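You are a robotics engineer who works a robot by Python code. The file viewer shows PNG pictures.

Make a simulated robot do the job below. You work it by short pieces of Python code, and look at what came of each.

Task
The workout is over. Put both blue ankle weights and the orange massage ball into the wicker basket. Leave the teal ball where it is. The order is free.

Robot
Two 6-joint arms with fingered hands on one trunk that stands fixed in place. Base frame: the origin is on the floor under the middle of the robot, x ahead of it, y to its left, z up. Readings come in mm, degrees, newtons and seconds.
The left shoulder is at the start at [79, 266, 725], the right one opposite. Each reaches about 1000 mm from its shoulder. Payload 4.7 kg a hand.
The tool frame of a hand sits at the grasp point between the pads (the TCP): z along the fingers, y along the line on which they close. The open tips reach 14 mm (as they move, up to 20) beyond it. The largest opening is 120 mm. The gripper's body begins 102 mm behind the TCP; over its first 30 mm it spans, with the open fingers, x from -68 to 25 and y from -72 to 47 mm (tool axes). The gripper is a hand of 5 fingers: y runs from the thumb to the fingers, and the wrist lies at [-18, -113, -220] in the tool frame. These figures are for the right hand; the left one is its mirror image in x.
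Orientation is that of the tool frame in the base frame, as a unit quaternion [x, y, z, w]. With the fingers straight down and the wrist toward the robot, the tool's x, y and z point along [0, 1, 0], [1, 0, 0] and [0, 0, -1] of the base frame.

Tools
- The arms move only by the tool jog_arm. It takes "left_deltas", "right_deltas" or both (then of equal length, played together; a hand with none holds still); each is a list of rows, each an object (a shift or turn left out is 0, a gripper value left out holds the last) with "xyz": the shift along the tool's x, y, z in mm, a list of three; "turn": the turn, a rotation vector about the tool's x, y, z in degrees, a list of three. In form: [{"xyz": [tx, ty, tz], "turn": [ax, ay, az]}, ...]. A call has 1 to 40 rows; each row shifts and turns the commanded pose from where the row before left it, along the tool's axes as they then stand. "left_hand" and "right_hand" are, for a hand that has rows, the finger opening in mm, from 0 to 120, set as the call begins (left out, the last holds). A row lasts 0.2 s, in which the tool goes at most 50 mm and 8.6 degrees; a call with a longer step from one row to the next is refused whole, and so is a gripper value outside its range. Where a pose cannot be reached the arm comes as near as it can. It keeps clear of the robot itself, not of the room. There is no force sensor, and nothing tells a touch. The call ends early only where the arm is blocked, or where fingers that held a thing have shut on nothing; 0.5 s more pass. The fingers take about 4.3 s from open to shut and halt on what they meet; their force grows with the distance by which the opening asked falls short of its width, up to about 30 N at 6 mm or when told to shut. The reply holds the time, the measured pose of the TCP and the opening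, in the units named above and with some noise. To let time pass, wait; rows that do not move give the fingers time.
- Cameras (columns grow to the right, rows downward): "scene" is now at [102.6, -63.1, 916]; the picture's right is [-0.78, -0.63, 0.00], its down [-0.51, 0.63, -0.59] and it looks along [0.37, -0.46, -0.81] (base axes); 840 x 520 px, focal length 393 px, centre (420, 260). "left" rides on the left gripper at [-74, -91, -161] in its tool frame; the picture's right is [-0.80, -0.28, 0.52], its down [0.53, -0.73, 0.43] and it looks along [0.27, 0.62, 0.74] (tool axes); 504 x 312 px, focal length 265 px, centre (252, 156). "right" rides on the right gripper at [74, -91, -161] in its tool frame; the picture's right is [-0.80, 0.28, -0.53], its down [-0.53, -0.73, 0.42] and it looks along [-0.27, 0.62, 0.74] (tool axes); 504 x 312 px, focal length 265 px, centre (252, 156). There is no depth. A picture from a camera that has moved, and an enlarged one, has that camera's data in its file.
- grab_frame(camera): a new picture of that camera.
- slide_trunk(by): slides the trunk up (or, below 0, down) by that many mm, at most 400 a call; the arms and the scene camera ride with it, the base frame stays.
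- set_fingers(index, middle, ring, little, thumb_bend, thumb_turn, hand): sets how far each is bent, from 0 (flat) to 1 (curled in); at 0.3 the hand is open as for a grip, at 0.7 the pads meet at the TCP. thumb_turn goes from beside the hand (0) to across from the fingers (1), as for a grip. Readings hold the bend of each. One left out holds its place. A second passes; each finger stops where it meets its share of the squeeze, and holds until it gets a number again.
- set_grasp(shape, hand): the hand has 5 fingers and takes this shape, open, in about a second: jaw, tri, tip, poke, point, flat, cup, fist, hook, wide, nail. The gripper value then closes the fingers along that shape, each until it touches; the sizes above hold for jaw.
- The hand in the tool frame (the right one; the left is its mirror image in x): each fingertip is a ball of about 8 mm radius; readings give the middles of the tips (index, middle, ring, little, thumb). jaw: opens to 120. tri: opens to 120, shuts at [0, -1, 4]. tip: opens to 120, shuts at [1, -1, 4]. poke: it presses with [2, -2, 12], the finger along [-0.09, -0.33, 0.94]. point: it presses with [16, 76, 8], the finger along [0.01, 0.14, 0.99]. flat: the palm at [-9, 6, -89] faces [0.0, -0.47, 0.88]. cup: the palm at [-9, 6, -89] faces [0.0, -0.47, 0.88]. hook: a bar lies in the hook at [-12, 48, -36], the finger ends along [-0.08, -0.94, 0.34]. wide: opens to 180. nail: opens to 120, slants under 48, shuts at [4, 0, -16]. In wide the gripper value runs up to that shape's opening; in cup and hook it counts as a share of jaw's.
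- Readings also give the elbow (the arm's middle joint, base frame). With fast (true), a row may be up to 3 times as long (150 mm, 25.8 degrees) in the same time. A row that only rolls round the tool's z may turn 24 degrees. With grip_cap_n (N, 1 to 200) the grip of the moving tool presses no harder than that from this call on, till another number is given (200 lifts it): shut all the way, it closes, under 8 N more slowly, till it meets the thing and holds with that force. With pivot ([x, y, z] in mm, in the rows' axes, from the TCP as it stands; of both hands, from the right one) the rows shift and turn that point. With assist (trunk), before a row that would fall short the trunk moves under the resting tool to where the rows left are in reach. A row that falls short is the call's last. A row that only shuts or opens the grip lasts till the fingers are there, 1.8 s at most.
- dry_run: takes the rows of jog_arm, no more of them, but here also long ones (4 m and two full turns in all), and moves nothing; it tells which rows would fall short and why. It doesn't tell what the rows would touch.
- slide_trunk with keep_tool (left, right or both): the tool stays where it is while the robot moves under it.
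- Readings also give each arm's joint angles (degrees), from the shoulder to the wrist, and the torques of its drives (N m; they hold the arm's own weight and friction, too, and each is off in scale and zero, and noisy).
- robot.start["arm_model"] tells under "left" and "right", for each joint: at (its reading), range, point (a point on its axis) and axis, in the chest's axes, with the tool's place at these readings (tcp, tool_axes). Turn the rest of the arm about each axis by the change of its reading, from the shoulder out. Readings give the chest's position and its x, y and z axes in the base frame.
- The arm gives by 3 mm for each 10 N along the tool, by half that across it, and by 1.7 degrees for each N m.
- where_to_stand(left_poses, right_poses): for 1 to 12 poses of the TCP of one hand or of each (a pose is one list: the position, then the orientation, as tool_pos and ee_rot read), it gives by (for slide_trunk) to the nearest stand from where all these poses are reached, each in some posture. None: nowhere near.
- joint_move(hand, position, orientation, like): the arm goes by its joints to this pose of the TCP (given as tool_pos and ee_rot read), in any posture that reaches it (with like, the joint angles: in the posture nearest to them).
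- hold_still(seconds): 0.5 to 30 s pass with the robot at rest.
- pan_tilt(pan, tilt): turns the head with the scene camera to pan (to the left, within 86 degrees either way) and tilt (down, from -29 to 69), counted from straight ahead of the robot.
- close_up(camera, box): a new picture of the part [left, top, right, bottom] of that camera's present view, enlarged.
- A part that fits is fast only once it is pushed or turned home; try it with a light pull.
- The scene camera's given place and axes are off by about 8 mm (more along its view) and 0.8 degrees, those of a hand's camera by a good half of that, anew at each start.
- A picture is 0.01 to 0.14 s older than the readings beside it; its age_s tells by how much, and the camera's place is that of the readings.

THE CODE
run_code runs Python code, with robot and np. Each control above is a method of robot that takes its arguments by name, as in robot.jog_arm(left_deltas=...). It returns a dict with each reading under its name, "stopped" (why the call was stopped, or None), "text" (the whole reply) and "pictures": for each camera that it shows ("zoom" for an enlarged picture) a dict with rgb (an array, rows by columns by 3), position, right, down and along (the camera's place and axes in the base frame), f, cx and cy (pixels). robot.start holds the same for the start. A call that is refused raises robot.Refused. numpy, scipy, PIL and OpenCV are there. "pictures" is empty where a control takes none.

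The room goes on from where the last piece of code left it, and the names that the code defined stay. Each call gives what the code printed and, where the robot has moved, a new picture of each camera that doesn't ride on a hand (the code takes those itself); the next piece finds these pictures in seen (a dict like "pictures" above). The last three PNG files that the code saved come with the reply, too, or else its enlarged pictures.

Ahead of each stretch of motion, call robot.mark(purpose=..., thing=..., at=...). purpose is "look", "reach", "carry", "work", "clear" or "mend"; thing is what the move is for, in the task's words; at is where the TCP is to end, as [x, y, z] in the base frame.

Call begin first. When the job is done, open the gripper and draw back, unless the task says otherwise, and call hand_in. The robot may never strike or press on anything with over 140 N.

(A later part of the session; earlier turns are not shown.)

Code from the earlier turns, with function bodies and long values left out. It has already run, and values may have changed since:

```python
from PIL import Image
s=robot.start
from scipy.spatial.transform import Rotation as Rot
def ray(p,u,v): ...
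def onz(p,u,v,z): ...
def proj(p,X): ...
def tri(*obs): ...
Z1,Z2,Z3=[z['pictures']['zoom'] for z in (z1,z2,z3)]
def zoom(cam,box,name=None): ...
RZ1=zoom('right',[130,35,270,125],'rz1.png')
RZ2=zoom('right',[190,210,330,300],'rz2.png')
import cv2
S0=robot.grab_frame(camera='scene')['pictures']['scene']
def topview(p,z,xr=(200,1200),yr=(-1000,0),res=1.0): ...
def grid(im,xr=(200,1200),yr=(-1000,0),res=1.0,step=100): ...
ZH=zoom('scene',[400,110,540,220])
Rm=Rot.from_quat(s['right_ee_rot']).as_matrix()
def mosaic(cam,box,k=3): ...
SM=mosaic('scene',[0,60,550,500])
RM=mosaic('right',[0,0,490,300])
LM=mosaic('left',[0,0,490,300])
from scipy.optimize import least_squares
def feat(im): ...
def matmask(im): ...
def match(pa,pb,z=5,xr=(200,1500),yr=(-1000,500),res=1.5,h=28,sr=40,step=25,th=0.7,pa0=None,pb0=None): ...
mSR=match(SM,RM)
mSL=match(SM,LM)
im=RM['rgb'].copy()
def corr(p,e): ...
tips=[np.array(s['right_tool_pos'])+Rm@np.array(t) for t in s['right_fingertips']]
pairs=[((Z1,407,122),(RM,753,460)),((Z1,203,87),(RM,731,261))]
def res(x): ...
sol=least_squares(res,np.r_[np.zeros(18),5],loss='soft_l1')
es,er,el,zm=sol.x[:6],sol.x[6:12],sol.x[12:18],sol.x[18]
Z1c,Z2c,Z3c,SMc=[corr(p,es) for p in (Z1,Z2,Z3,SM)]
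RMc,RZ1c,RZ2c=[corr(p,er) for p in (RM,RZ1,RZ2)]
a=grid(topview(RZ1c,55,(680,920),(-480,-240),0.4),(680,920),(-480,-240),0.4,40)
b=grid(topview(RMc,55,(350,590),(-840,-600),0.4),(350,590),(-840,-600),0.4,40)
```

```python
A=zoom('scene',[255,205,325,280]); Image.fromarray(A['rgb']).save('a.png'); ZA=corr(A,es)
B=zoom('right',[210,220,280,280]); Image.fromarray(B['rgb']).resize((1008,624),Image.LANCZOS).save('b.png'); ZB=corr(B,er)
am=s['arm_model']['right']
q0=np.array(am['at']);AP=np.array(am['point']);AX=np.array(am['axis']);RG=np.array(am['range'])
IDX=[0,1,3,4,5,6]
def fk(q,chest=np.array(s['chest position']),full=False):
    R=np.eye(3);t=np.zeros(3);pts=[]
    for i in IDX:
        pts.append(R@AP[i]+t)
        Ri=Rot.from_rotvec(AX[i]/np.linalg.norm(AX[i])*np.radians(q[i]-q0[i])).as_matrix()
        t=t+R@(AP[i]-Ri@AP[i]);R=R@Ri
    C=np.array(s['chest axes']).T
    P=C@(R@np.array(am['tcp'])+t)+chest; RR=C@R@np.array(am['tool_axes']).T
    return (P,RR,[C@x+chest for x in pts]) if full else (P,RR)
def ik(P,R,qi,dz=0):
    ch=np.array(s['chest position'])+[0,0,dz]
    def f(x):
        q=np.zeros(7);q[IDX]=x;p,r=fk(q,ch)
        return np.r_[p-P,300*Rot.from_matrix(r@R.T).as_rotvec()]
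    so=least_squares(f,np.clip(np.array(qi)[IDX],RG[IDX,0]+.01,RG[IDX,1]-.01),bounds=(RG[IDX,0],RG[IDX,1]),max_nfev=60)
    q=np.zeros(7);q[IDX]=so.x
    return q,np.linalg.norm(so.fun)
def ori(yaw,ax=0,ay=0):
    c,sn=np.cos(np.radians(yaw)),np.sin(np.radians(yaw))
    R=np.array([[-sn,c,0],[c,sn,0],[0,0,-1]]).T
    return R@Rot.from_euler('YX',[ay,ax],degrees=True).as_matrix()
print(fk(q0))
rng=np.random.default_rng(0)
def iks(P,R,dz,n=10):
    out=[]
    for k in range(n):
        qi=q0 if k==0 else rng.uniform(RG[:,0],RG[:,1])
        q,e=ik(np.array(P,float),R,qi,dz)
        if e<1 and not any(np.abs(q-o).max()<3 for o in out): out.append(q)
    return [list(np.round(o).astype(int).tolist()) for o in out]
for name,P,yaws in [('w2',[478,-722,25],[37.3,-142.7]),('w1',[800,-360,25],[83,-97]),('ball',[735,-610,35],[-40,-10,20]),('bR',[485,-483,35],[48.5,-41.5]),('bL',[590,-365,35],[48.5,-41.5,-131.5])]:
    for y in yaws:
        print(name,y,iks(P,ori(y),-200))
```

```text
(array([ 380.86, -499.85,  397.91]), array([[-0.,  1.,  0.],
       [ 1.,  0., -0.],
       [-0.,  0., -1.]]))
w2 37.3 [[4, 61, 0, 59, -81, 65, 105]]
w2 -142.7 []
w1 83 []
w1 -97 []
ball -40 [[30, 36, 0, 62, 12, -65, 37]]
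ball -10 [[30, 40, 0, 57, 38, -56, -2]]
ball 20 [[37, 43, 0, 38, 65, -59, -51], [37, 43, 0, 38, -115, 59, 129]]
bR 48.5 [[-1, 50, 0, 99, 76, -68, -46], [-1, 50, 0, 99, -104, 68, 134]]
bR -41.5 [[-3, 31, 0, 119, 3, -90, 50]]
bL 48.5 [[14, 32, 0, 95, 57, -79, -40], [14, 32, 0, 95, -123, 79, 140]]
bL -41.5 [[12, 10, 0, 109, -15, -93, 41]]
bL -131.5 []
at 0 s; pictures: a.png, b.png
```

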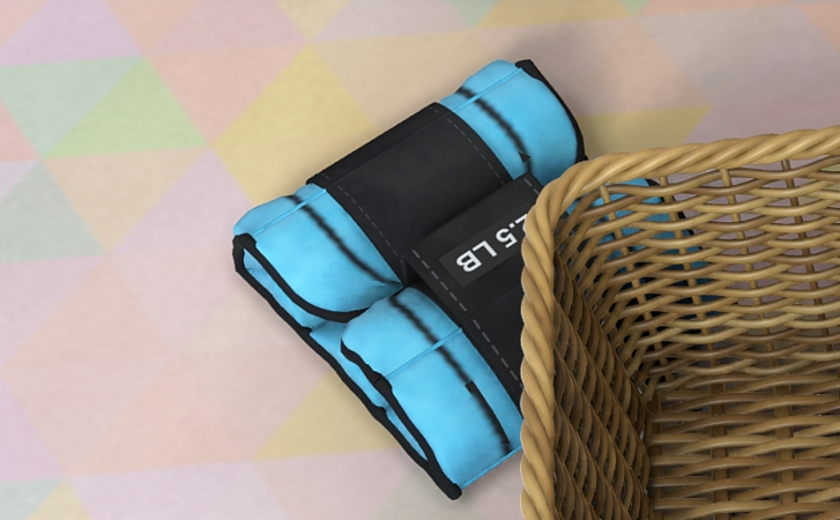

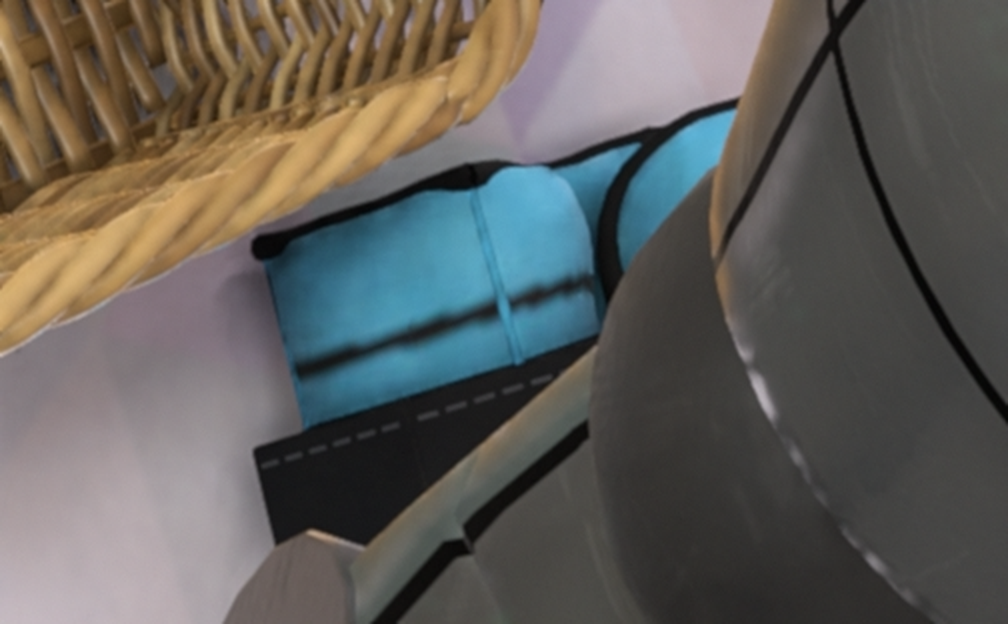

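```python
print('corner',tri((Z3c,343,385),(ZB,255/2,448/2)))
for n,uv in [('strapNL',(343,385)),('strapNR',(463,385)),('cornerNR',(537,367))]: print(n,onz(Z3c,*uv,18))
for n,uv,zz in [('FL',(258,127),55),('strapFL',(331,113),52),('strapFR',(447,113),52),('midR',(547,263),50),('labelL',(344,179),68),('labelR',(466,179),68),('lowL',(257,220),18),('lowR',(521,225),18)]: print(n,onz(Z3c,*uv,zz))
print('cornerNL',onz(ZB,258/2,245/2,18),'midL',onz(ZB,472/2,165/2,50),'lowL',onz(ZB,600/2,145/2,18))
print('seam/strap',tri((Z3c,344,267),(ZB,517/2,363/2)))
print('w1')
for n,uv,zz in [('NL',(452,492),18),('FLtop',(243,240),57),('FLlow',(239,268),20),('lowmid',(310,335),18),('midtop',(380,378),50),('FR',(525,65),57)]: print(n,onz(ZA,*uv,zz))
for yaw,sg in [(83,-1),(-97,1)]:
    for lean in (5,10,15,20,25,30):
        R=ori(yaw,0,sg*lean)
        print(yaw,lean,R[:,2],iks([800,-362,28],R,-200,8))
```

```text
corner (array([ 452.88, -643.44,   19.1 ]), [np.float64(0.33834640256157567), np.float64(0.33834640256149934)])
strapNL [ 453.65 -644.07   18.  ]
strapNR [ 407.71 -681.26   18.  ]
cornerNR [ 385.55 -713.48   18.  ]
FL [ 571.09 -726.14   55.  ]
strapFL [ 549.25 -760.01   52.  ]
strapFR [ 502.51 -797.73   52.  ]
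midR [ 407.45 -747.41   50.  ]
labelL [ 509.53 -715.24   68.  ]
labelR [ 462.36 -753.35   68.  ]
lowL [ 551.56 -702.19   18.  ]
lowR [ 443.06 -785.51   18.  ]
cornerNL [ 489.8  -629.18   18.  ] midL [ 514.04 -655.72   50.  ] lowL [ 547.46 -699.11   18.  ]
seam/strap (array([ 476.31, -671.2 ,   65.74]), [np.float64(0.6937614055403907), np.float64(0.6937614055403976)])
w1
NL [ 736.72 -287.43   18.  ]
FLtop [ 866.71 -303.6    57.  ]
FLlow [ 888.82 -303.58   20.  ]
lowmid [ 840.35 -300.79   18.  ]
midtop [ 776.7 -296.4   50. ]
FR [ 849.28 -436.52   57.  ]
83 5 [ 0.09 -0.01 -1.  ] []
83 10 [ 0.17 -0.02 -0.98] []
83 15 [ 0.26 -0.03 -0.97] [[51, 26, 0, 27, 63, -74, -108], [51, 26, 0, 27, -117, 74, 72]]
83 20 [ 0.34 -0.04 -0.94] [[46, 26, 0, 39, -117, 72, 74]]
83 25 [ 0.42 -0.05 -0.91] [[41, 26, 0, 46, 63, -70, -105]]
83 30 [ 0.5  -0.06 -0.87] [[38, 26, 0, 52, -116, 66, 73], [38, 26, 0, 52, 64, -67, -106]]
-97 5 [ 0.09 -0.01 -1.  ] [[56, 9, 0, 28, -24, -88, 107]]
-97 10 [ 0.17 -0.02 -0.98] [[51, 8, 0, 40, -27, -89, 108], [51, 8, 0, 39, 153, 89, -72]]
-97 15 [ 0.26 -0.03 -0.97] [[47, 8, 0, 47, -29, -89, 109]]
-97 20 [ 0.34 -0.04 -0.94] [[43, 7, 0, 53, -31, -87, 111], [43, 7, 0, 53, 149, 87, -69]]
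-97 25 [ 0.42 -0.05 -0.91] [[40, 6, 0, 57, -33, -84, 113]]
-97 30 [ 0.5  -0.06 -0.87] [[38, 6, 0, 61, -36, -81, 116], [38, 6, 0, 61, 144, 81, -64]]
at 0 s; pictures: none, as the robot has not moved
```

```python
def rview(p,z,c,ang,hw=(220,160),res=0.6,step=20):
    a=np.array([np.cos(np.radians(ang)),np.sin(np.radians(ang)),0]); b=np.array([a[1],-a[0],0])
    us=np.arange(hw[0],-hw[0],-res); vs=np.arange(hw[1],-hw[1],-res)
    V,U=np.meshgrid(vs,us,indexing='ij')
    P=np.array([c[0],c[1],z])+U[...,None]*a+V[...,None]*b
    uv=proj(p,P).astype(np.float32)
    im=cv2.remap(p['rgb'],uv[...,0]-0.5,uv[...,1]-0.5,cv2.INTER_CUBIC)
    ov=im.copy()
    for u in range(-(hw[0]//step)*step,hw[0]+1,step):
        cc=int((hw[0]-u)/res); cv2.line(ov,(cc,0),(cc,im.shape[0]),(255,0,0) if u else (0,255,0),1)
    for v in range(-(hw[1]//step)*step,hw[1]+1,step):
        r=int((hw[1]-v)/res); cv2.line(ov,(0,r),(im.shape[1],r),(255,0,0) if v else (0,255,0),1)
    im=cv2.addWeighted(im,0.55,ov,0.45,0)
    for u in range(-(hw[0]//step)*step,hw[0]+1,step):
        if u%(2*step)==0: cv2.putText(im,str(u),(int((hw[0]-u)/res)+1,12),0,0.4,(0,0,255),1)
    for v in range(-(hw[1]//step)*step,hw[1]+1,step):
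        if v%(2*step)==0: cv2.putText(im,str(v),(1,int((hw[1]-v)/res)-2),0,0.4,(0,0,255),1)
    return im
BC=np.array([539,-422]);BA=48.3
Image.fromarray(np.hstack([rview(RMc,128,BC,BA),rview(Z1c,128,BC,BA)])).save('a.png')
Image.fromarray(np.hstack([rview(RMc,14,BC,BA),rview(Z1c,14,BC,BA)])).save('b.png')
```

```text
at 0 s; pictures: a.png, b.png
```

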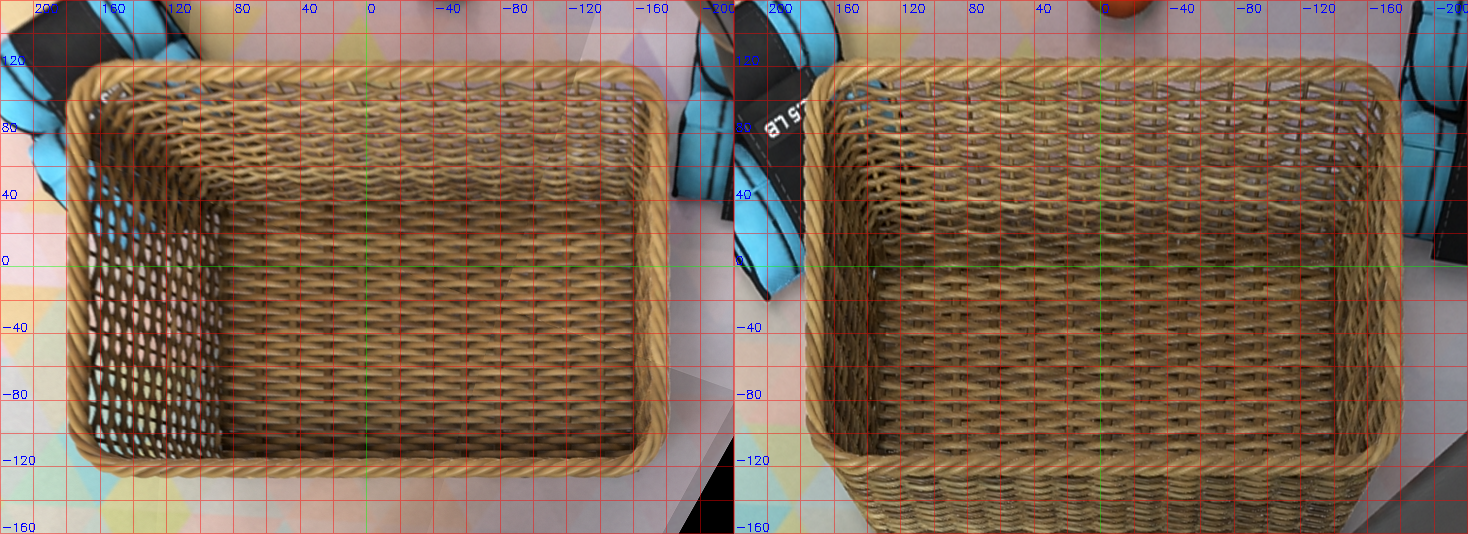

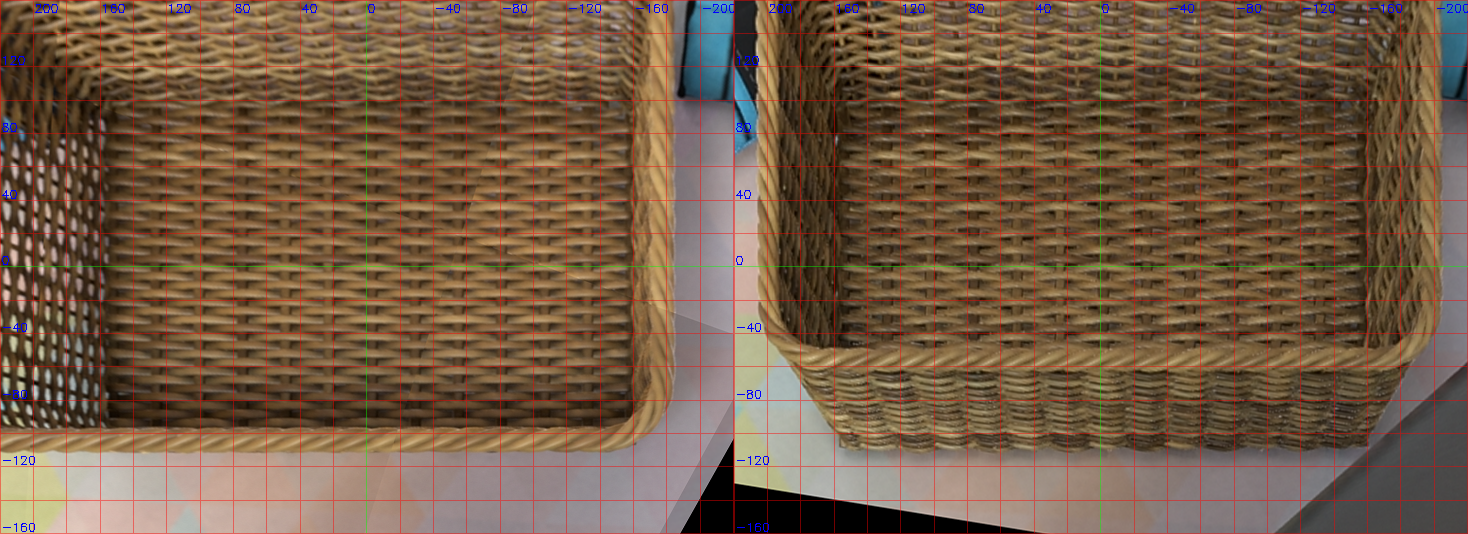

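```python
BU=np.array([np.cos(np.radians(BA)),np.sin(np.radians(BA)),0]);BV=np.array([BU[1],-BU[0],0]);B0=np.array([538,-423,0.])
def bask(u,v,z): return B0+u*BU+v*BV+[0,0,z]
st=s
def cur():
    return np.array(st['right_tool_pos'],float),Rot.from_quat(st['right_ee_rot']).as_matrix()
def par(R):
    yaw=np.degrees(np.arctan2(R[1,1],R[0,1]))
    return least_squares(lambda x:Rot.from_matrix(ori(*x)@R.T).as_rotvec(),[yaw,0,0]).x
def plan(wps,start=None,v=42,w=7.5,blend=50,acc=0.3,vend=0.12):
    P,R=start if start is not None else cur()
    pts=[np.r_[P,par(R)]]+[np.array(x,float) for x in wps]
    def L(a,b): return max(np.linalg.norm(a[:3]-b[:3])/v,np.linalg.norm(a[3:]-b[3:])/w)
    D=[pts[0]]
    for i in range(1,len(pts)):
        if i<len(pts)-1:
            a,b,c=pts[i-1:i+2]
            fa=min(0.5,blend/max(np.linalg.norm(a[:3]-b[:3]),1e-6));fc=min(0.5,blend/max(np.linalg.norm(c[:3]-b[:3]),1e-6))
            p0=b+(a-b)*fa;p2=b+(c-b)*fc;l=D[-1]
            D+=[l+(p0-l)*t for t in np.linspace(0,1,20)[1:]]
            D+=[(1-t)**2*p0+2*t*(1-t)*b+t*t*p2 for t in np.linspace(0,1,30)[1:]]
        else:
            l=D[-1];D+=[l+(pts[i]-l)*t for t in np.linspace(0,1,20)[1:]]
    D=np.array(D);S=np.r_[0,np.cumsum([L(a,b)+1e-9 for a,b in zip(D[:-1],D[1:])])]
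    n=1
    while True:
        k=np.arange(n);sp=np.minimum(1,np.minimum(acc*(k+0.5),vend+acc*0.7*(n-1-k)))
        if sp.sum()>=S[-1]:break
        n+=1
    ss=np.cumsum(sp)*S[-1]/sp.sum()
    Q=np.stack([np.interp(ss,S,D[:,j]) for j in range(6)],1)
    rows=[]
    for x in Q:
        Rn=ori(*x[3:])
        rows.append({'xyz':(R.T@(x[:3]-P)).tolist(),'turn':np.degrees(Rot.from_matrix(R.T@Rn).as_rotvec()).tolist()})
        P,R=x[:3],Rn
    return rows,Q
def show():
    P,R=cur()
    print('stopped',st['stopped'],'t',st['time'],'P',P,'ori',par(R),'open',st['right_opening'],'q',st['right_joint angles'],'chest',st['chest position'])
    print('bend',st['right_bend'],'tq',st['right_joint torques'])
    print('tips tool',st['right_fingertips']);print('tips',np.round(P+np.array(st['right_fingertips'])@R.T,0).tolist())
def go(wps,hand=None,extra={},**k):
    global st
    rows,Q=plan(wps,**k)
    kw=dict(extra)
    if hand is not None: kw['right_hand']=hand
    st=robot.jog_arm(right_deltas=rows,**kw);print(len(rows),'rows');show()
def pose(x): return list(map(float,x[:3]))+Rot.from_matrix(ori(*x[3:])).as_quat().tolist()
G2=[481,-724.5,18,39,0,0];G1=[798,-362,21,83,0,-15];P2=[*bask(-70,-2,28),-41.7,0,0];P1=[*bask(75,-2,32),-41.7,0,-15]
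for x in (G2,G1,P2,P1): print(iks(x[:3],ori(*x[3:]),-200,4))
print(robot.where_to_stand(right_poses=[pose(x) for x in (G2,G1,P2,P1)])['text'])
rows,Q=plan([[481,-724.5,360,39,0,0]])
print(len(rows),robot.dry_run(right_deltas=rows)['text'])
S0c=corr(S0,es)
print('plant',onz(S0c,460,120,0),'shelf leg',onz(S0c,628,138,0),'stand',onz(S0c,508,98,0))
for dz,z in ((0,360),(-200,160),(-200,18)):
    q,e=ik(np.array([481,-724.5,z]),ori(39),[0,70,0,90,80,-50,-30],dz); print(q,e,fk(q,np.array(s['chest position'])+[0,0,dz],True)[2][2])
```

```text
[[6, 60, 0, 56, -81, 67, 102], [6, 60, 0, 56, 99, -67, -78]]
[]
[[-2, 28, 0, 118, 1, -90, 49]]
[[17, 4, 0, 102, -31, -98, 31]]
by: None
10 right hand would fall short: row 2, 3, 4, 5, 6, 7, 8, 9 (row 2: the arm can't take that pose from this posture; short by 14.0 mm and 2.0 degrees; another posture of the arm reaches the last pose; with assist the robot looks for a place from which the rows are in reach)
right fingertips at the last pose, as now bent (base frame): [[528.0, -676.0, 358.0], [541.0, -691.0, 357.0], [554.0, -706.0, 362.0], [564.0, -721.0, 384.0], [426.0, -767.0, 359.0]]
plant [  801.82 -1142.51     0.  ] shelf leg [  269.76 -1435.71     0.  ] stand [  736.27 -1375.24     0.  ]
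[  0.71  74.85   0.    70.99 108.64 -67.39 -65.19] 2.6947694955233205e-13 [ 105.44 -678.72  612.48]
[  0.71  74.85   0.    70.99 108.64 -67.39 -65.19] 2.6947694955233205e-13 [ 105.44 -678.72  412.48]
[  6.1   60.18   0.    55.79  98.6  -67.36 -78.16] 8.381833029786793e-13 [ 137.71 -635.56  316.41]
at 0 s; pictures: scene
```

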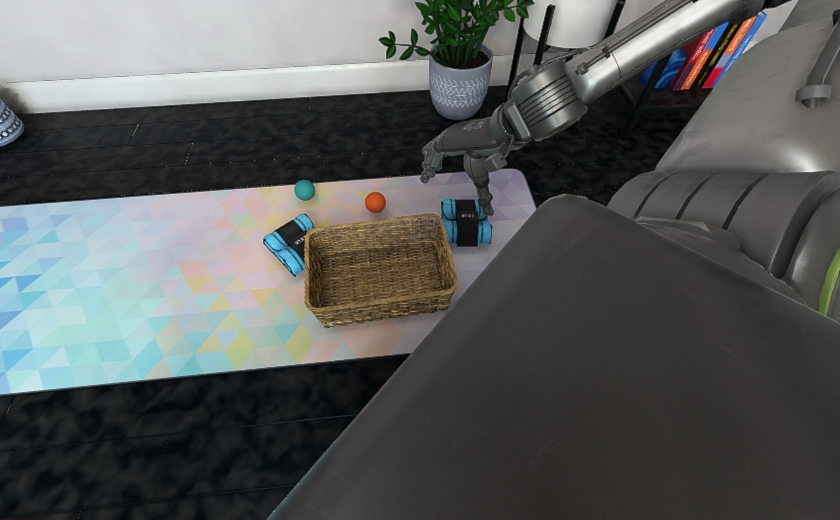

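```python
def trace(Q,qi=None,dz=None,pr=True):
    q=np.array(st['right_joint angles']) if qi is None else np.array(qi,float)
    if dz is None: dz=st['chest position'][2]-s['chest position'][2]
    for x in Q:
        q,e=ik(x[:3],ori(*x[3:]),q,dz)
        if pr: print(np.round(x).astype(int),np.round(q).astype(int),round(e,1))
    return q
trace(Q)
for wp in ([[481,-724.5,200,39,0,0]],[[470,-560,380,8,0,0],[481,-724.5,360,39,0,0]]):
    rows,Q=plan(wp,blend=80);trace(Q);print(robot.dry_run(right_deltas=rows)['text'])
for ax in (0,5,-5):
  for lean in (13,15,17,20):
    x=[798,-362,21,83,ax,-lean]
    print(ax,lean,ik(np.array(x[:3]),ori(*x[3:]),[51,26,0,27,63,-74,-108],-200),robot.where_to_stand(right_poses=[pose(x)])['text'])
for x in (G2,P2,P1): print(robot.where_to_stand(right_poses=[pose(x)])['text'])
```

```text
[ 385 -507  395    1    0    0] [-38 104   0 136  26 -35  78] 0.0
[ 392 -523  392    4    0    0] [-43 110   0 131  17 -26  87] 0.9
[ 404 -551  388    9    0    0] [-44 110   0 124  23 -16  77] 0.9
[ 421 -588  382   15    0    0] [-54 121   0 114 -72  -8 172] 1.3
[ 437 -625  376   22    0    0] [-25  91   0 105 -78  31 156] 0.0
[ 453 -660  370   28    0    0] [-16  84   0  94 -72  44 138] 0.0
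[ 465 -688  366   33    0    0] [ -9  80   0  85 -70  54 128] 0.0
[ 474 -708  363   36    0    0] [ -4  77   0  78 -70  61 121] 0.0
[ 479 -720  361   38    0    0] [ -1  75   0  73 -71  66 116] 0.0
[ 481 -724  360   39    0    0] [  1  75   0  71 -71  67 115] 0.0
[ 384 -505  392    1    0    0] [-35 100   0 136  30 -37  72] 0.0
[ 390 -518  381    3    0    0] [-34  96   0 132  36 -35  61] 0.0
[ 399 -539  363    7    0    0] [-31  90   0 126  47 -34  42] 0.0
[ 411 -566  339   11    0    0] [-27  83   0 118  62 -34  17] 0.0
[ 423 -594  314   16    0    0] [-22  78   0 109  76 -37  -5] 0.0
[ 436 -622  290   21    0    0] [-18  73   0 100  86 -42 -25] 0.0
[ 448 -650  266   26    0    0] [-12  68   0  90  93 -48 -41] 0.0
[ 460 -676  242   31    0    0] [ -6  64   0  79  96 -54 -55] 0.0
[ 469 -697  224   34    0    0] [ -1  62   0  69  98 -60 -66] 0.0
[ 475 -712  211   37    0    0] [  3  60   0  61  98 -64 -74] 0.0
[ 480 -721  203   38    0    0] [  6  59   0  55  98 -66 -79] 0.0
[ 481 -724  200   39    0    0] [  7  58   0  53  98 -67 -81] 0.0
every row is in reach
right fingertips at the last pose, as now bent (base frame): [[528.0, -676.0, 198.0], [541.0, -692.0, 197.0], [554.0, -706.0, 202.0], [564.0, -722.0, 224.0], [426.0, -768.0, 199.0]]
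[ 387 -504  395    0    0    0] [-34 100   0 136  31 -38  71] 0.0
[ 401 -514  393    2    0    0] [-30  95   0 133  40 -39  60] 0.0
[ 425 -530  388    4    0    0] [-24  89   0 128  50 -41  44] 0.0
[ 451 -556  382    8    0    0] [-19  85   0 120  62 -42  25] 0.0
[ 467 -590  377   14    0    0] [-16  83   0 110  77 -41   3] 0.0
[ 474 -627  372   21    0    0] [-13  82   0 101  92 -43 -20] 0.0
[ 477 -662  368   27    0    0] [-10  80   0  91 102 -50 -39] 0.0
[ 479 -689  364   32    0    0] [ -6  78   0  83 107 -57 -51] 0.0
[ 480 -708  362   36    0    0] [ -3  76   0  77 108 -62 -59] 0.0
[ 481 -720  361   38    0    0] [  0  75   0  73 109 -66 -64] 0.0
[ 481 -724  360   39    0    0] [  1  75   0  71 109 -67 -65] 0.0
every row is in reach
right fingertips at the last pose, as now bent (base frame): [[528.0, -676.0, 358.0], [541.0, -691.0, 357.0], [554.0, -706.0, 362.0], [564.0, -722.0, 384.0], [426.0, -768.0, 359.0]]
0 13 (array([  55.5 ,   25.7 ,    0.  ,   16.65,   62.96,  -72.59, -112.18]), np.float64(1.0210148305644865e-12)) by: None
0 15 (array([  51.13,   25.78,    0.  ,   26.18,   62.73,  -73.32, -108.63]), np.float64(6.052141062039988e-12)) by: None
0 17 (array([  48.4 ,   25.82,    0.  ,   31.8 ,   62.81,  -73.  , -107.18]), np.float64(5.362189513184654e-13)) by: None
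0 20 (array([  45.22,   25.86,    0.  ,   38.03,   63.05,  -71.89, -106.21]), np.float64(5.239727488893155e-13)) by: None
5 13 (array([  51.63,   24.64,    0.  ,   28.09,   55.9 ,  -73.92, -103.26]), np.float64(8.208773140425865e-13)) by: None
5 15 (array([  48.97,   24.67,    0.  ,   33.63,   55.89,  -73.76, -101.84]), np.float64(8.887806249299726e-13)) by: None
5 17 (array([  46.78,   24.69,    0.  ,   38.  ,   55.91,  -73.21, -101.02]), np.float64(1.23499055168934e-13)) by: None
5 20 (array([  43.97,   24.7 ,    0.  ,   43.34,   55.99,  -71.95, -100.39]), np.float64(5.543324796824389e-13)) by: None
-5 13 (array([  57.34,   26.62,    0.  ,    9.8 ,   69.1 ,  -72.83, -118.9 ]), np.float64(6.537936767040376)) by: None
-5 15 (array([  57.06,   26.66,    0.  ,    9.8 ,   70.03,  -72.01, -120.65]), np.float64(1.7850714553903444)) by: None
-5 17 (array([  51.98,   26.75,    0.  ,   20.97,   69.78,  -72.9 , -116.07]), np.float64(9.035289731608722e-13)) by: None
-5 20 (array([  47.5 ,   26.83,    0.  ,   30.25,   70.01,  -72.31, -113.49]), np.float64(5.42252890916776e-13)) by: None
by: None
by: 0.0
by: 0.0
at 0 s; pictures: scene
```

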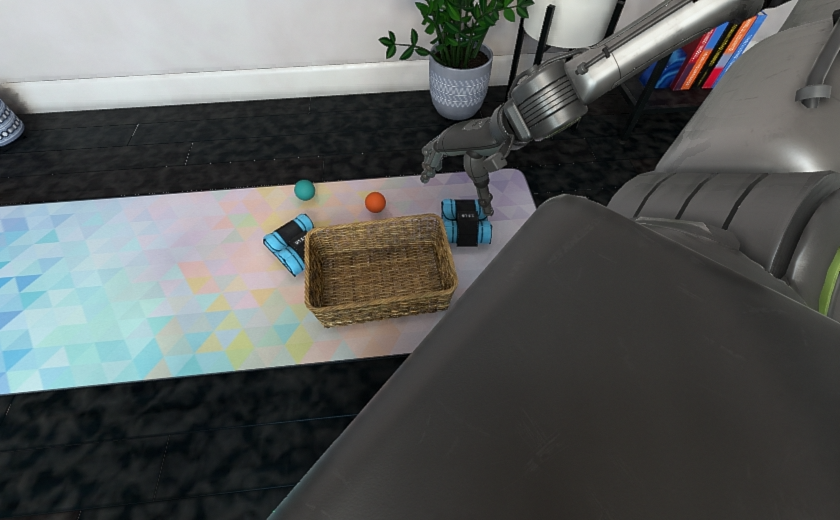

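```python
for z in (18,24,30,50,80,120,160):
    x=list(G2);x[2]=z; y=list(G1);y[2]=z
    print(z,robot.where_to_stand(right_poses=[pose(x)])['text'],robot.where_to_stand(right_poses=[pose(y)])['text'])
rows,Q=plan([[481,-724.5,200,39,0,0],G2]);print(robot.dry_run(right_deltas=rows)['text'])
rows,Q=plan([[798,-362,200,83,0,-15],G1]);print(robot.dry_run(right_deltas=rows)['text'])
# the same poses relative to the chest, as if the trunk were down by 200
for g in (G2,G1,P2,P1,[735,-610,35,-30,0,0]):
    a=list(g);a[2]+=200;b=list(a);b[2]+=150
    rows,Q=plan([[470,-530,380,8,0,0],b,a]);print(len(rows),robot.dry_run(right_deltas=rows)['text'].split('\n')[0])
```

```text
18 by: None by: None
24 by: None by: None
30 by: None by: None
50 by: None by: None
80 by: None by: None
120 by: -100.0 by: None
160 by: -100.0 by: None
right hand would fall short: row 13, 14, 15, 16 (row 13: the arm is stretched; short by 28.0 mm and 0.0 degrees; the last pose is in reach with the trunk moved by -100.0 mm; with assist the robot looks for a place from which the rows are in reach)
right fingertips at the last pose, as now bent (base frame): [[528.0, -676.0, 16.0], [541.0, -692.0, 15.0], [554.0, -707.0, 20.0], [564.0, -722.0, 42.0], [426.0, -768.0, 17.0]]
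right hand would fall short: row 14, 15, 16, 17, 18, 19 (row 14: the arm is stretched; short by 9.0 mm and 1.0 degrees; no clear posture reaches the last pose from here; with assist the robot looks for a place from which the rows are in reach)
right fingertips at the last pose, as now bent (base frame): [[800.0, -293.0, 17.0], [819.0, -296.0, 21.0], [837.0, -297.0, 31.0], [848.0, -300.0, 57.0], [789.0, -430.0, 19.0]]
14 every row is in reach
20 every row is in reach
15 every row is in reach
16 right hand would fall short: row 9, 10 (row 9: joint 5 at its end (1 is at the shoulder); short by 24.0 mm and 6.0 degrees; another posture of the arm reaches the last pose; with assist the robot looks for a place from which the rows are in reach)
16 every row is in reach
at 0 s; pictures: scene
```

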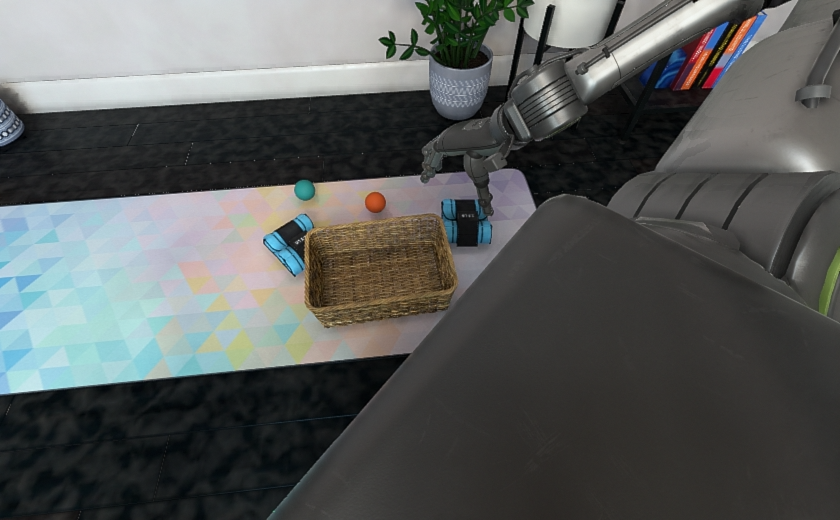

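```python
for ax in (0,4):
  for z in (190,170,150,120,80,32):
    for yaw in (-41.7,-20):
        x=[*bask(75,-2,z),yaw,ax,-15]
        print(ax,z,yaw,*[np.round(t,1) for t in ik(np.array(x[:3]),ori(*x[3:]),[17,4,0,102,-31,-98,31],-200)])
```

```text
0 190 -41.7 [  25.9    6.5    0.   115.6  -34.2 -115.    20. ] 26.3
0 190 -20 [  24.3   14.4    0.   121.9  -13.  -115.    11.3] 3.6
0 170 -41.7 [  25.1    7.2    0.   114.4  -32.2 -115.    21.8] 15.1
0 170 -20 [  22.7   13.5    0.   120.7  -13.6 -112.6   11.5] 0.0
0 150 -41.7 [  24.5    7.7    0.   113.2  -30.5 -115.    23.4] 3.7
0 150 -20 [  20.8   12.4    0.   119.3  -14.4 -109.3   11.6] 0.0
0 120 -41.7 [  22.3    6.9    0.   110.9  -30.1 -111.4   25.3] 0.0
0 120 -20 [  18.2   11.     0.   116.9  -15.4 -104.3   12. ] 0.0
0 80 -41.7 [  19.4    5.5    0.   107.3  -30.4 -105.4   27.8] 0.0
0 80 -20 [ 15.1   9.3   0.  113.2 -16.7 -97.5  12.9] 0.0
0 32 -41.7 [ 16.7   4.3   0.  102.2 -30.8 -98.2  31.1] 0.0
0 32 -20 [ 12.2   7.6   0.  108.1 -18.  -89.5  14.3] 0.0
4 190 -41.7 [  26.1    7.1    0.   113.6  -32.4 -115.    21.6] 42.9
4 190 -20 [  24.8   14.9    0.   119.2  -11.6 -115.    12.3] 18.2
4 170 -41.7 [  25.4    7.8    0.   112.4  -30.2 -115.    23.4] 31.5
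4 170 -20 [  24.1   14.4    0.   118.3  -11.7 -115.    12.6] 5.5
4 150 -41.7 [  24.7    8.3    0.   111.1  -28.3 -115.    25. ] 19.8
4 150 -20 [  22.8   13.7    0.   117.1  -12.2 -113.2   12.7] 0.0
4 120 -41.7 [  23.9    8.8    0.   109.1  -26.2 -115.    27. ] 1.6
4 120 -20 [  20.3   12.2    0.   114.8  -13.3 -108.3   13. ] 0.0
4 80 -41.7 [  21.2    7.5    0.   105.7  -26.4 -109.4   29.2] 0.0
4 80 -20 [  17.3   10.5    0.   111.3  -14.6 -101.7   13.7] 0.0
4 32 -41.7 [  18.5    6.1    0.   100.7  -26.8 -102.2   32. ] 0.0
4 32 -20 [ 14.3   8.7   0.  106.3 -16.  -93.9  14.9] 0.0
at 0 s; pictures: none, as the robot has not moved
```

```python
robot.mark(purpose='reach',thing='blue ankle weight',at=[481,-724.5,18])
st=robot.set_grasp(shape='wide',hand='right');show()
go([[470,-560,380,8,0,0],[481,-724.5,350,39,0,0]],hand=168,blend=80)
if not st['stopped']:
    st=robot.slide_trunk(by=-200);show();print(st['text'])
R1=robot.grab_frame(camera='right')['pictures']['right']
Image.fromarray(R1['rgb']).resize((1008,624),Image.LANCZOS).save('r.png')
```

```text
stopped None t 0.9 P [ 382.  -501.   396.2] ori [-0.    0.08  0.08] open 176.4 q [-38.5, 104.6, 0.0, 137.4, 23.2, -36.3, 82.0] chest [1.8, -0.9, 723.3]
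bend [0.14, 0.18, 0.15, 0.03, 0.0, 1.0] tq [8.45, 14.43, -0.49, 1.75, -0.76, 0.29, 0.01]
tips tool [[6.6, 97.8, -18.0], [-12.8, 94.0, -14.7], [-32.9, 94.6, -18.7], [-53.0, 89.0, -41.1], [0.2, -99.1, -17.2]]
tips [[480.0, -494.0, 414.0], [476.0, -514.0, 411.0], [477.0, -534.0, 415.0], [471.0, -554.0, 437.0], [283.0, -501.0, 414.0]]
11 rows
stopped None t 4.4 P [ 480.  -724.2  350.9] ori [38.82 -0.16  0.2 ] open 169.6 q [0.1, 74.6, 0.0, 71.3, 108.8, -66.5, -65.3] chest [2.0, -1.3, 723.3]
bend [0.18, 0.19, 0.16, 0.04, 0.0, 1.0] tq [11.78, 28.89, -0.36, 3.09, 1.26, 0.63, 0.04]
tips tool [[7.3, 91.7, -12.5], [-13.4, 93.2, -12.8], [-33.2, 93.1, -16.8], [-52.3, 88.1, -39.6], [0.6, -93.3, -14.7]]
tips [[547.0, -661.0, 364.0], [561.0, -676.0, 364.0], [573.0, -692.0, 368.0], [581.0, -710.0, 391.0], [407.0, -782.0, 365.0]]
stopped None t 7.5 P [ 481.  -723.6  152.1] ori [39.18 -0.21  0.1 ] open 169.6 q [0.4, 74.5, 0.0, 71.0, 108.8, -67.0, -65.8] chest [1.5, -1.8, 523.8]
bend [0.18, 0.19, 0.16, 0.04, 0.0, 1.0] tq [13.08, 27.88, -0.24, 2.53, 1.13, 0.5, -0.02]
tips tool [[7.3, 91.7, -12.5], [-13.4, 93.2, -12.8], [-33.2, 93.1, -16.8], [-52.3, 88.1, -39.6], [0.6, -93.3, -14.7]]
tips [[547.0, -660.0, 165.0], [562.0, -675.0, 165.0], [574.0, -691.0, 169.0], [582.0, -709.0, 192.0], [408.0, -782.0, 166.0]]
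time: 7.5
left_tool_pos: [593.6, 264.5, 197.6]
left_ee_rot: [0.707, 0.707, 0.0, -0.001]
left_opening: 119.7
left_shape: jaw
left_bend: [0.3, 0.3, 0.3, 0.3, 0.3, 0.97]
left_fingertips: [[-7.1, 68.0, 4.1], [13.0, 67.7, 4.8], [33.0, 69.1, 0.1], [50.7, 66.9, -21.5], [-0.3, -69.2, 3.0]]
left_joint angles: [24.8, 13.7, 0.0, 125.2, 11.0, -111.5, 13.8]
left_joint torques: [20.06, 3.07, 1.0, 6.66, -0.12, 1.48, -0.24]
left_elbow: [289.0, 350.8, 160.1]
right_tool_pos: [481.0, -723.6, 152.1]
right_ee_rot: [0.429, 0.903, 0.002, 0.0]
right_opening: 169.6
right_shape: wide
right_bend: [0.18, 0.19, 0.16, 0.04, 0.0, 1.0]
right_fingertips: [[7.3, 91.7, -12.5], [-13.4, 93.2, -12.8], [-33.2, 93.1, -16.8], [-52.3, 88.1, -39.6], [0.6, -93.3, -14.7]]
right_joint angles: [0.4, 74.5, 0.0, 71.0, 108.8, -67.0, -65.8]
right_joint torques: [13.08, 27.88, -0.24, 2.53, 1.13, 0.5, -0.02]
right_elbow: [104.7, -676.9, 412.2]
trunk travel left (down, up): [0.0, 940.0]
chest position: [1.5, -1.8, 523.8]
chest axes: [[1.0, 0.0, -0.003], [0.0, 1.0, 0.0019], [0.003, -0.0019, 1.0]]
head pan, tilt: [-50.9, 53.7]
at 8 s; pictures: scene, r.png
```

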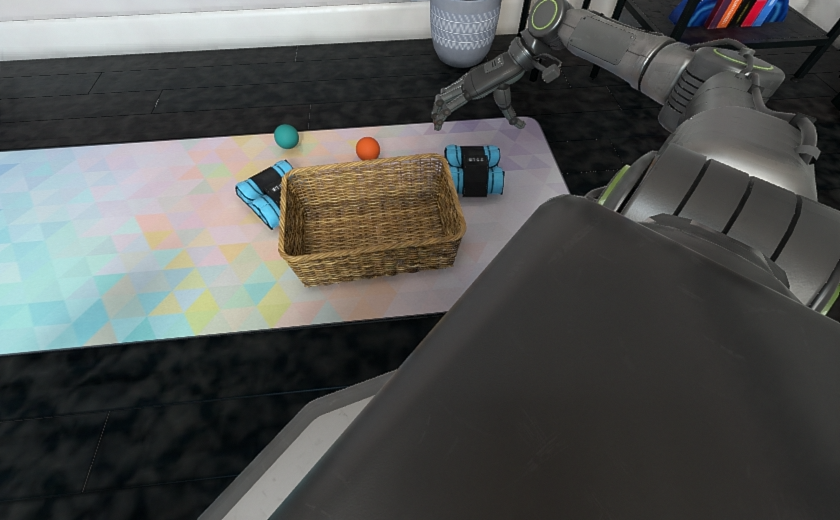

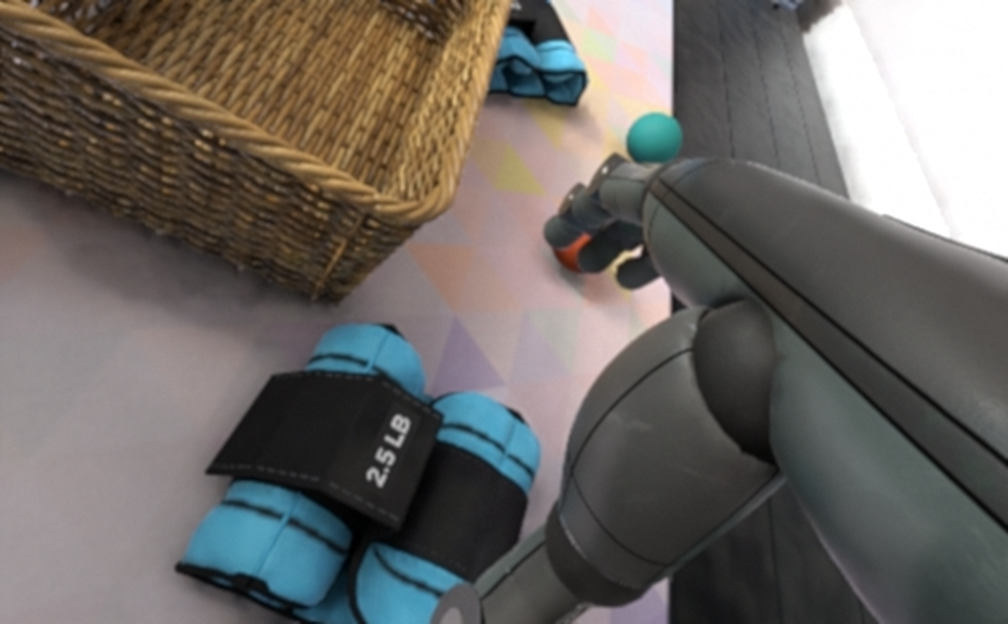

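```python
R1c=corr(R1,er)
A=corr(zoom('right',[230,0,320,60]),er); Image.fromarray(A['rgb']).resize((1008,624),Image.LANCZOS).save('a.png')
B=corr(zoom('right',[70,150,290,312]),er); Image.fromarray(B['rgb']).resize((1008,624),Image.LANCZOS).save('b.png')
C=corr(zoom('scene',[420,125,540,210],'c.png'),es)
print('strapNR',tri((Z3c,463,385),(R1c,206/2,472/2)))
print('cornerNR',tri((Z3c,537,367),(R1c,179/2,568/2)))
print('midR',tri((Z3c,547,263),(R1c,262/2,587/2)))
print('labelL',tri((Z3c,344,179),(R1c,443/2,413/2)))
print('labelR',tri((Z3c,466,179),(R1c,399/2,528/2)))
print('teal',tri((Z1c,203,87),(R1c,654/2,138/2)))
```

```text
strapNR (array([ 406.46, -679.54,   20.56]), [np.float64(0.38029419004857534), np.float64(0.380294190048506)])
cornerNR (array([ 385.12, -714.59,   16.73]), [np.float64(0.8339621099732089), np.float64(0.8339621099732993)])
midR (array([ 403.56, -737.48,   62.58]), [np.float64(0.44326232745502997), np.float64(0.4432623274550531)])
labelL (array([ 502.72, -705.09,   80.81]), [np.float64(0.6873418968645251), np.float64(0.6873418968645639)])
labelR (array([ 457.17, -742.99,   80.85]), [np.float64(0.16266252372235632), np.float64(0.16266252372229514)])
teal (array([ 939.22, -509.25,   41.2 ]), [np.float64(0.1448832764273971), np.float64(0.14488327642764848)])
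at 8 s; pictures: a.png, b.png, c.png
```

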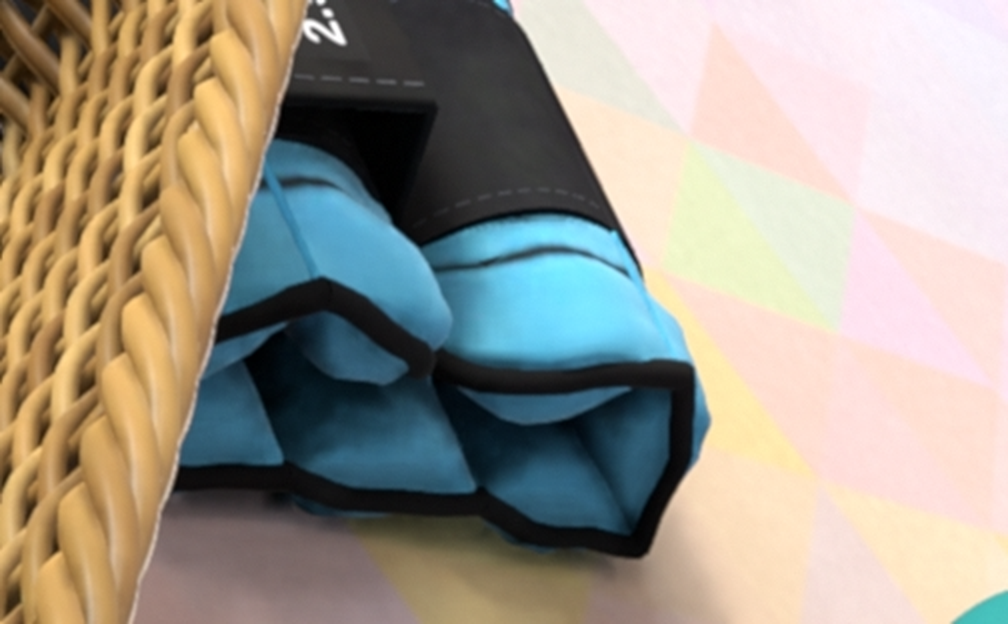

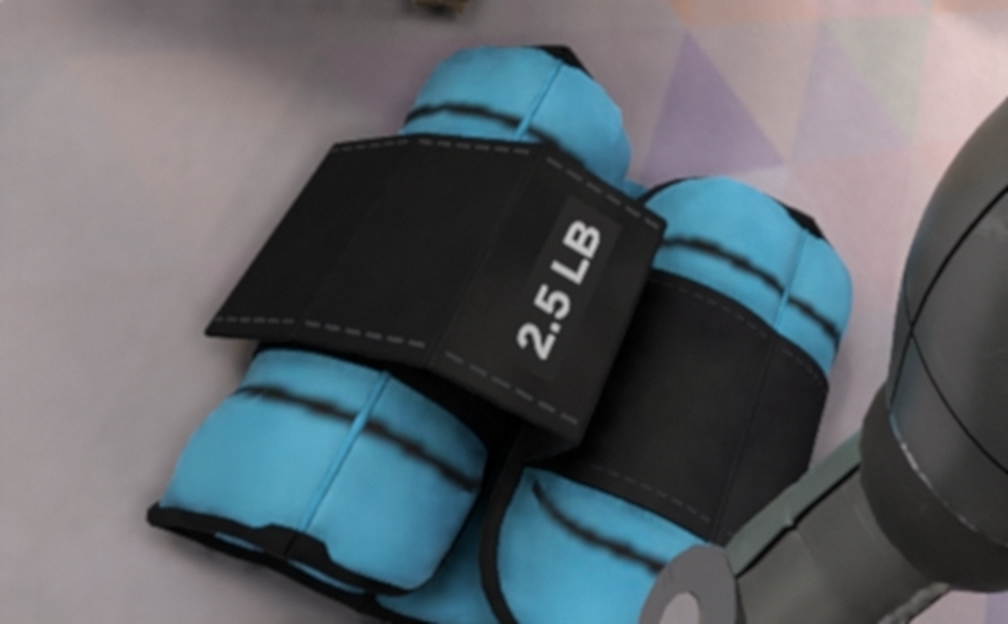

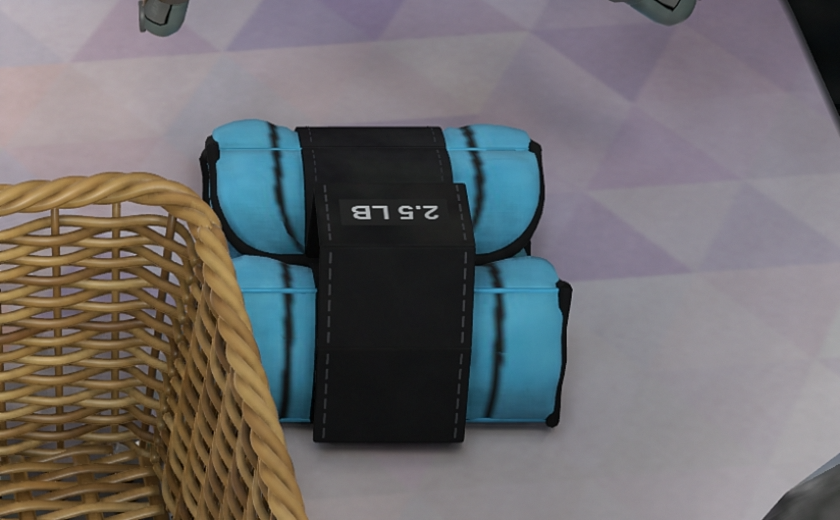

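```python
def sview(p,o,a,ur=(-110,110),zr=(-10,100),res=0.25):
    us=np.arange(ur[0],ur[1],res);zs=np.arange(zr[1],zr[0],-res)
    Zz,U=np.meshgrid(zs,us,indexing='ij')
    P=np.array([o[0],o[1],0.])+U[...,None]*np.array([a[0],a[1],0])+Zz[...,None]*np.array([0,0,1.])
    uv=proj(p,P).astype(np.float32)
    im=cv2.remap(p['rgb'],uv[...,0]-0.5,uv[...,1]-0.5,cv2.INTER_CUBIC)
    for u in range(-100,101,20):
        c=int((u-ur[0])/res);cv2.line(im,(c,0),(c,im.shape[0]),(255,0,0),1);cv2.putText(im,str(u),(c+1,12),0,0.4,(255,255,0),1)
    for z in range(0,101,20):
        r=int((zr[1]-z)/res);cv2.line(im,(0,r),(im.shape[1],r),(255,0,0),1);cv2.putText(im,str(z),(1,r-2),0,0.4,(255,255,0),1)
    return im
X,e=tri((ZA,525,65),(A,683/2,374/2));print('FRtop',X,e)
a1=np.array([np.cos(np.radians(-6.6)),np.sin(np.radians(-6.6))]);n1=np.array([-a1[1],a1[0]])
c1=np.array([805,-363.]);off=(X[:2]-c1)@n1;print(off)
Image.fromarray(sview(A,c1+off*n1,a1)).save('a.png')
print((np.array([864.2,-302.4])-c1)@n1)
D=corr(zoom('scene',[225,150,315,235],'d.png'),es)
Image.fromarray(np.vstack([sview(ZA,c1+67*n1,a1),sview(D,c1+67*n1,a1)])).save('b.png')
print('FL',tri((Z3c,258,127),(B,805/2,218/2)),tri((C,210,145),(B,805/2,218/2)),'FR',onz(C,537,145,57))
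print('midL',onz(B,562/2,50/2,62))
```

```text
FRtop [ 847.43 -435.56   58.61] [np.float64(0.385069287161608), np.float64(0.3850692871615523)]
-67.20299271901467
67.00266890456176
FL (array([ 566.15, -721.95,   57.46]), [np.float64(3.3282309907110106), np.float64(3.328230990710734)]) (array([ 564.23, -721.26,   56.95]), [np.float64(1.4059405590236564), np.float64(1.405940559023577)]) FR [ 460.34 -807.05   57.  ]
midL [ 506.29 -647.3    62.  ]
at 8 s; pictures: a.png, d.png, b.png
```

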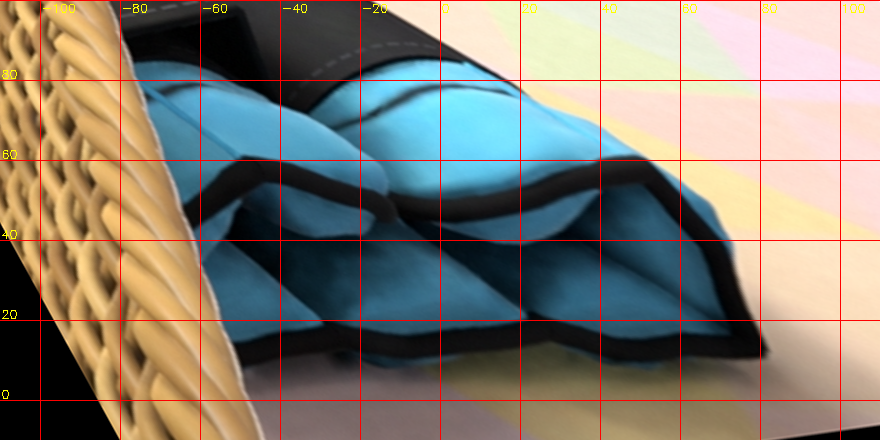

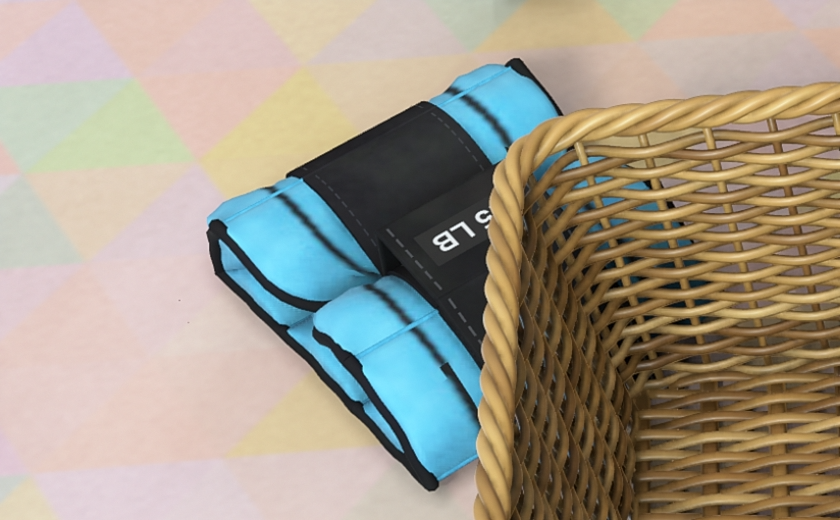

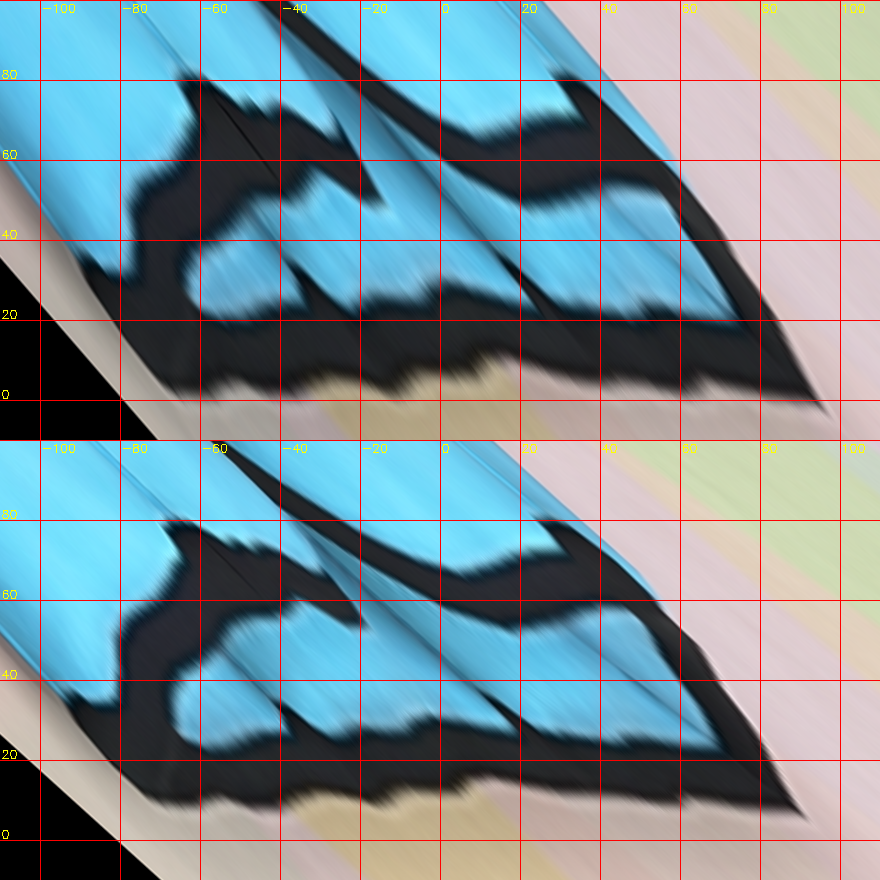

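```python
robot.mark(purpose='reach',thing='blue ankle weight',at=[480.5,-724.6,29])
go([[480.5,-724.6,29,39.1,0,0]],v=35)
if not st['stopped']:
    st=robot.jog_arm(right_deltas=[{}],right_hand=0);show()
def look():
    global Rn
    Rn=corr(robot.grab_frame(camera='right')['pictures']['right'],er)
    Image.fromarray(Rn['rgb']).resize((1008,624),Image.LANCZOS).save('r.png')
look();C=corr(zoom('scene',[400,90,560,210],'c.png'),es)
```

```text
8 rows
stopped None t 9.5 P [ 479.  -724.9   28.3] ori [39.18  0.21 -0.1 ] open 169.6 q [4.8, 61.7, 0.0, 58.6, 99.3, -67.0, -76.3] chest [1.5, -1.8, 523.8]
bend [0.18, 0.19, 0.16, 0.04, 0.0, 1.0] tq [13.69, 27.04, -0.53, 4.36, 1.21, 0.47, 0.0]
tips tool [[7.3, 91.7, -12.5], [-13.4, 93.2, -12.8], [-33.2, 93.1, -16.8], [-52.3, 88.1, -39.6], [0.6, -93.3, -14.7]]
tips [[545.0, -661.0, 40.0], [560.0, -676.0, 41.0], [572.0, -692.0, 45.0], [580.0, -710.0, 68.0], [406.0, -783.0, 43.0]]
stopped None t 12.6 P [ 480.6 -724.6   30.7] ori [39.43  0.27 -0.51] open 127.4 q [4.8, 61.8, 0.0, 59.0, 99.0, -67.0, -76.2] chest [1.3, -1.5, 523.8]
bend [0.28, 0.28, 0.26, 0.24, 0.2, 0.97] tq [8.36, 26.05, -0.35, 2.63, 0.24, -0.01, 0.08]
tips tool [[6.9, 75.1, -1.0], [-13.5, 74.3, 2.1], [-33.2, 76.4, -3.6], [-50.3, 72.8, -25.4], [1.1, -72.1, 2.0]]
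tips [[534.0, -672.0, 31.0], [547.0, -688.0, 28.0], [561.0, -702.0, 34.0], [569.0, -717.0, 56.0], [424.0, -770.0, 29.0]]
at 13 s; pictures: scene, r.png, c.png
```

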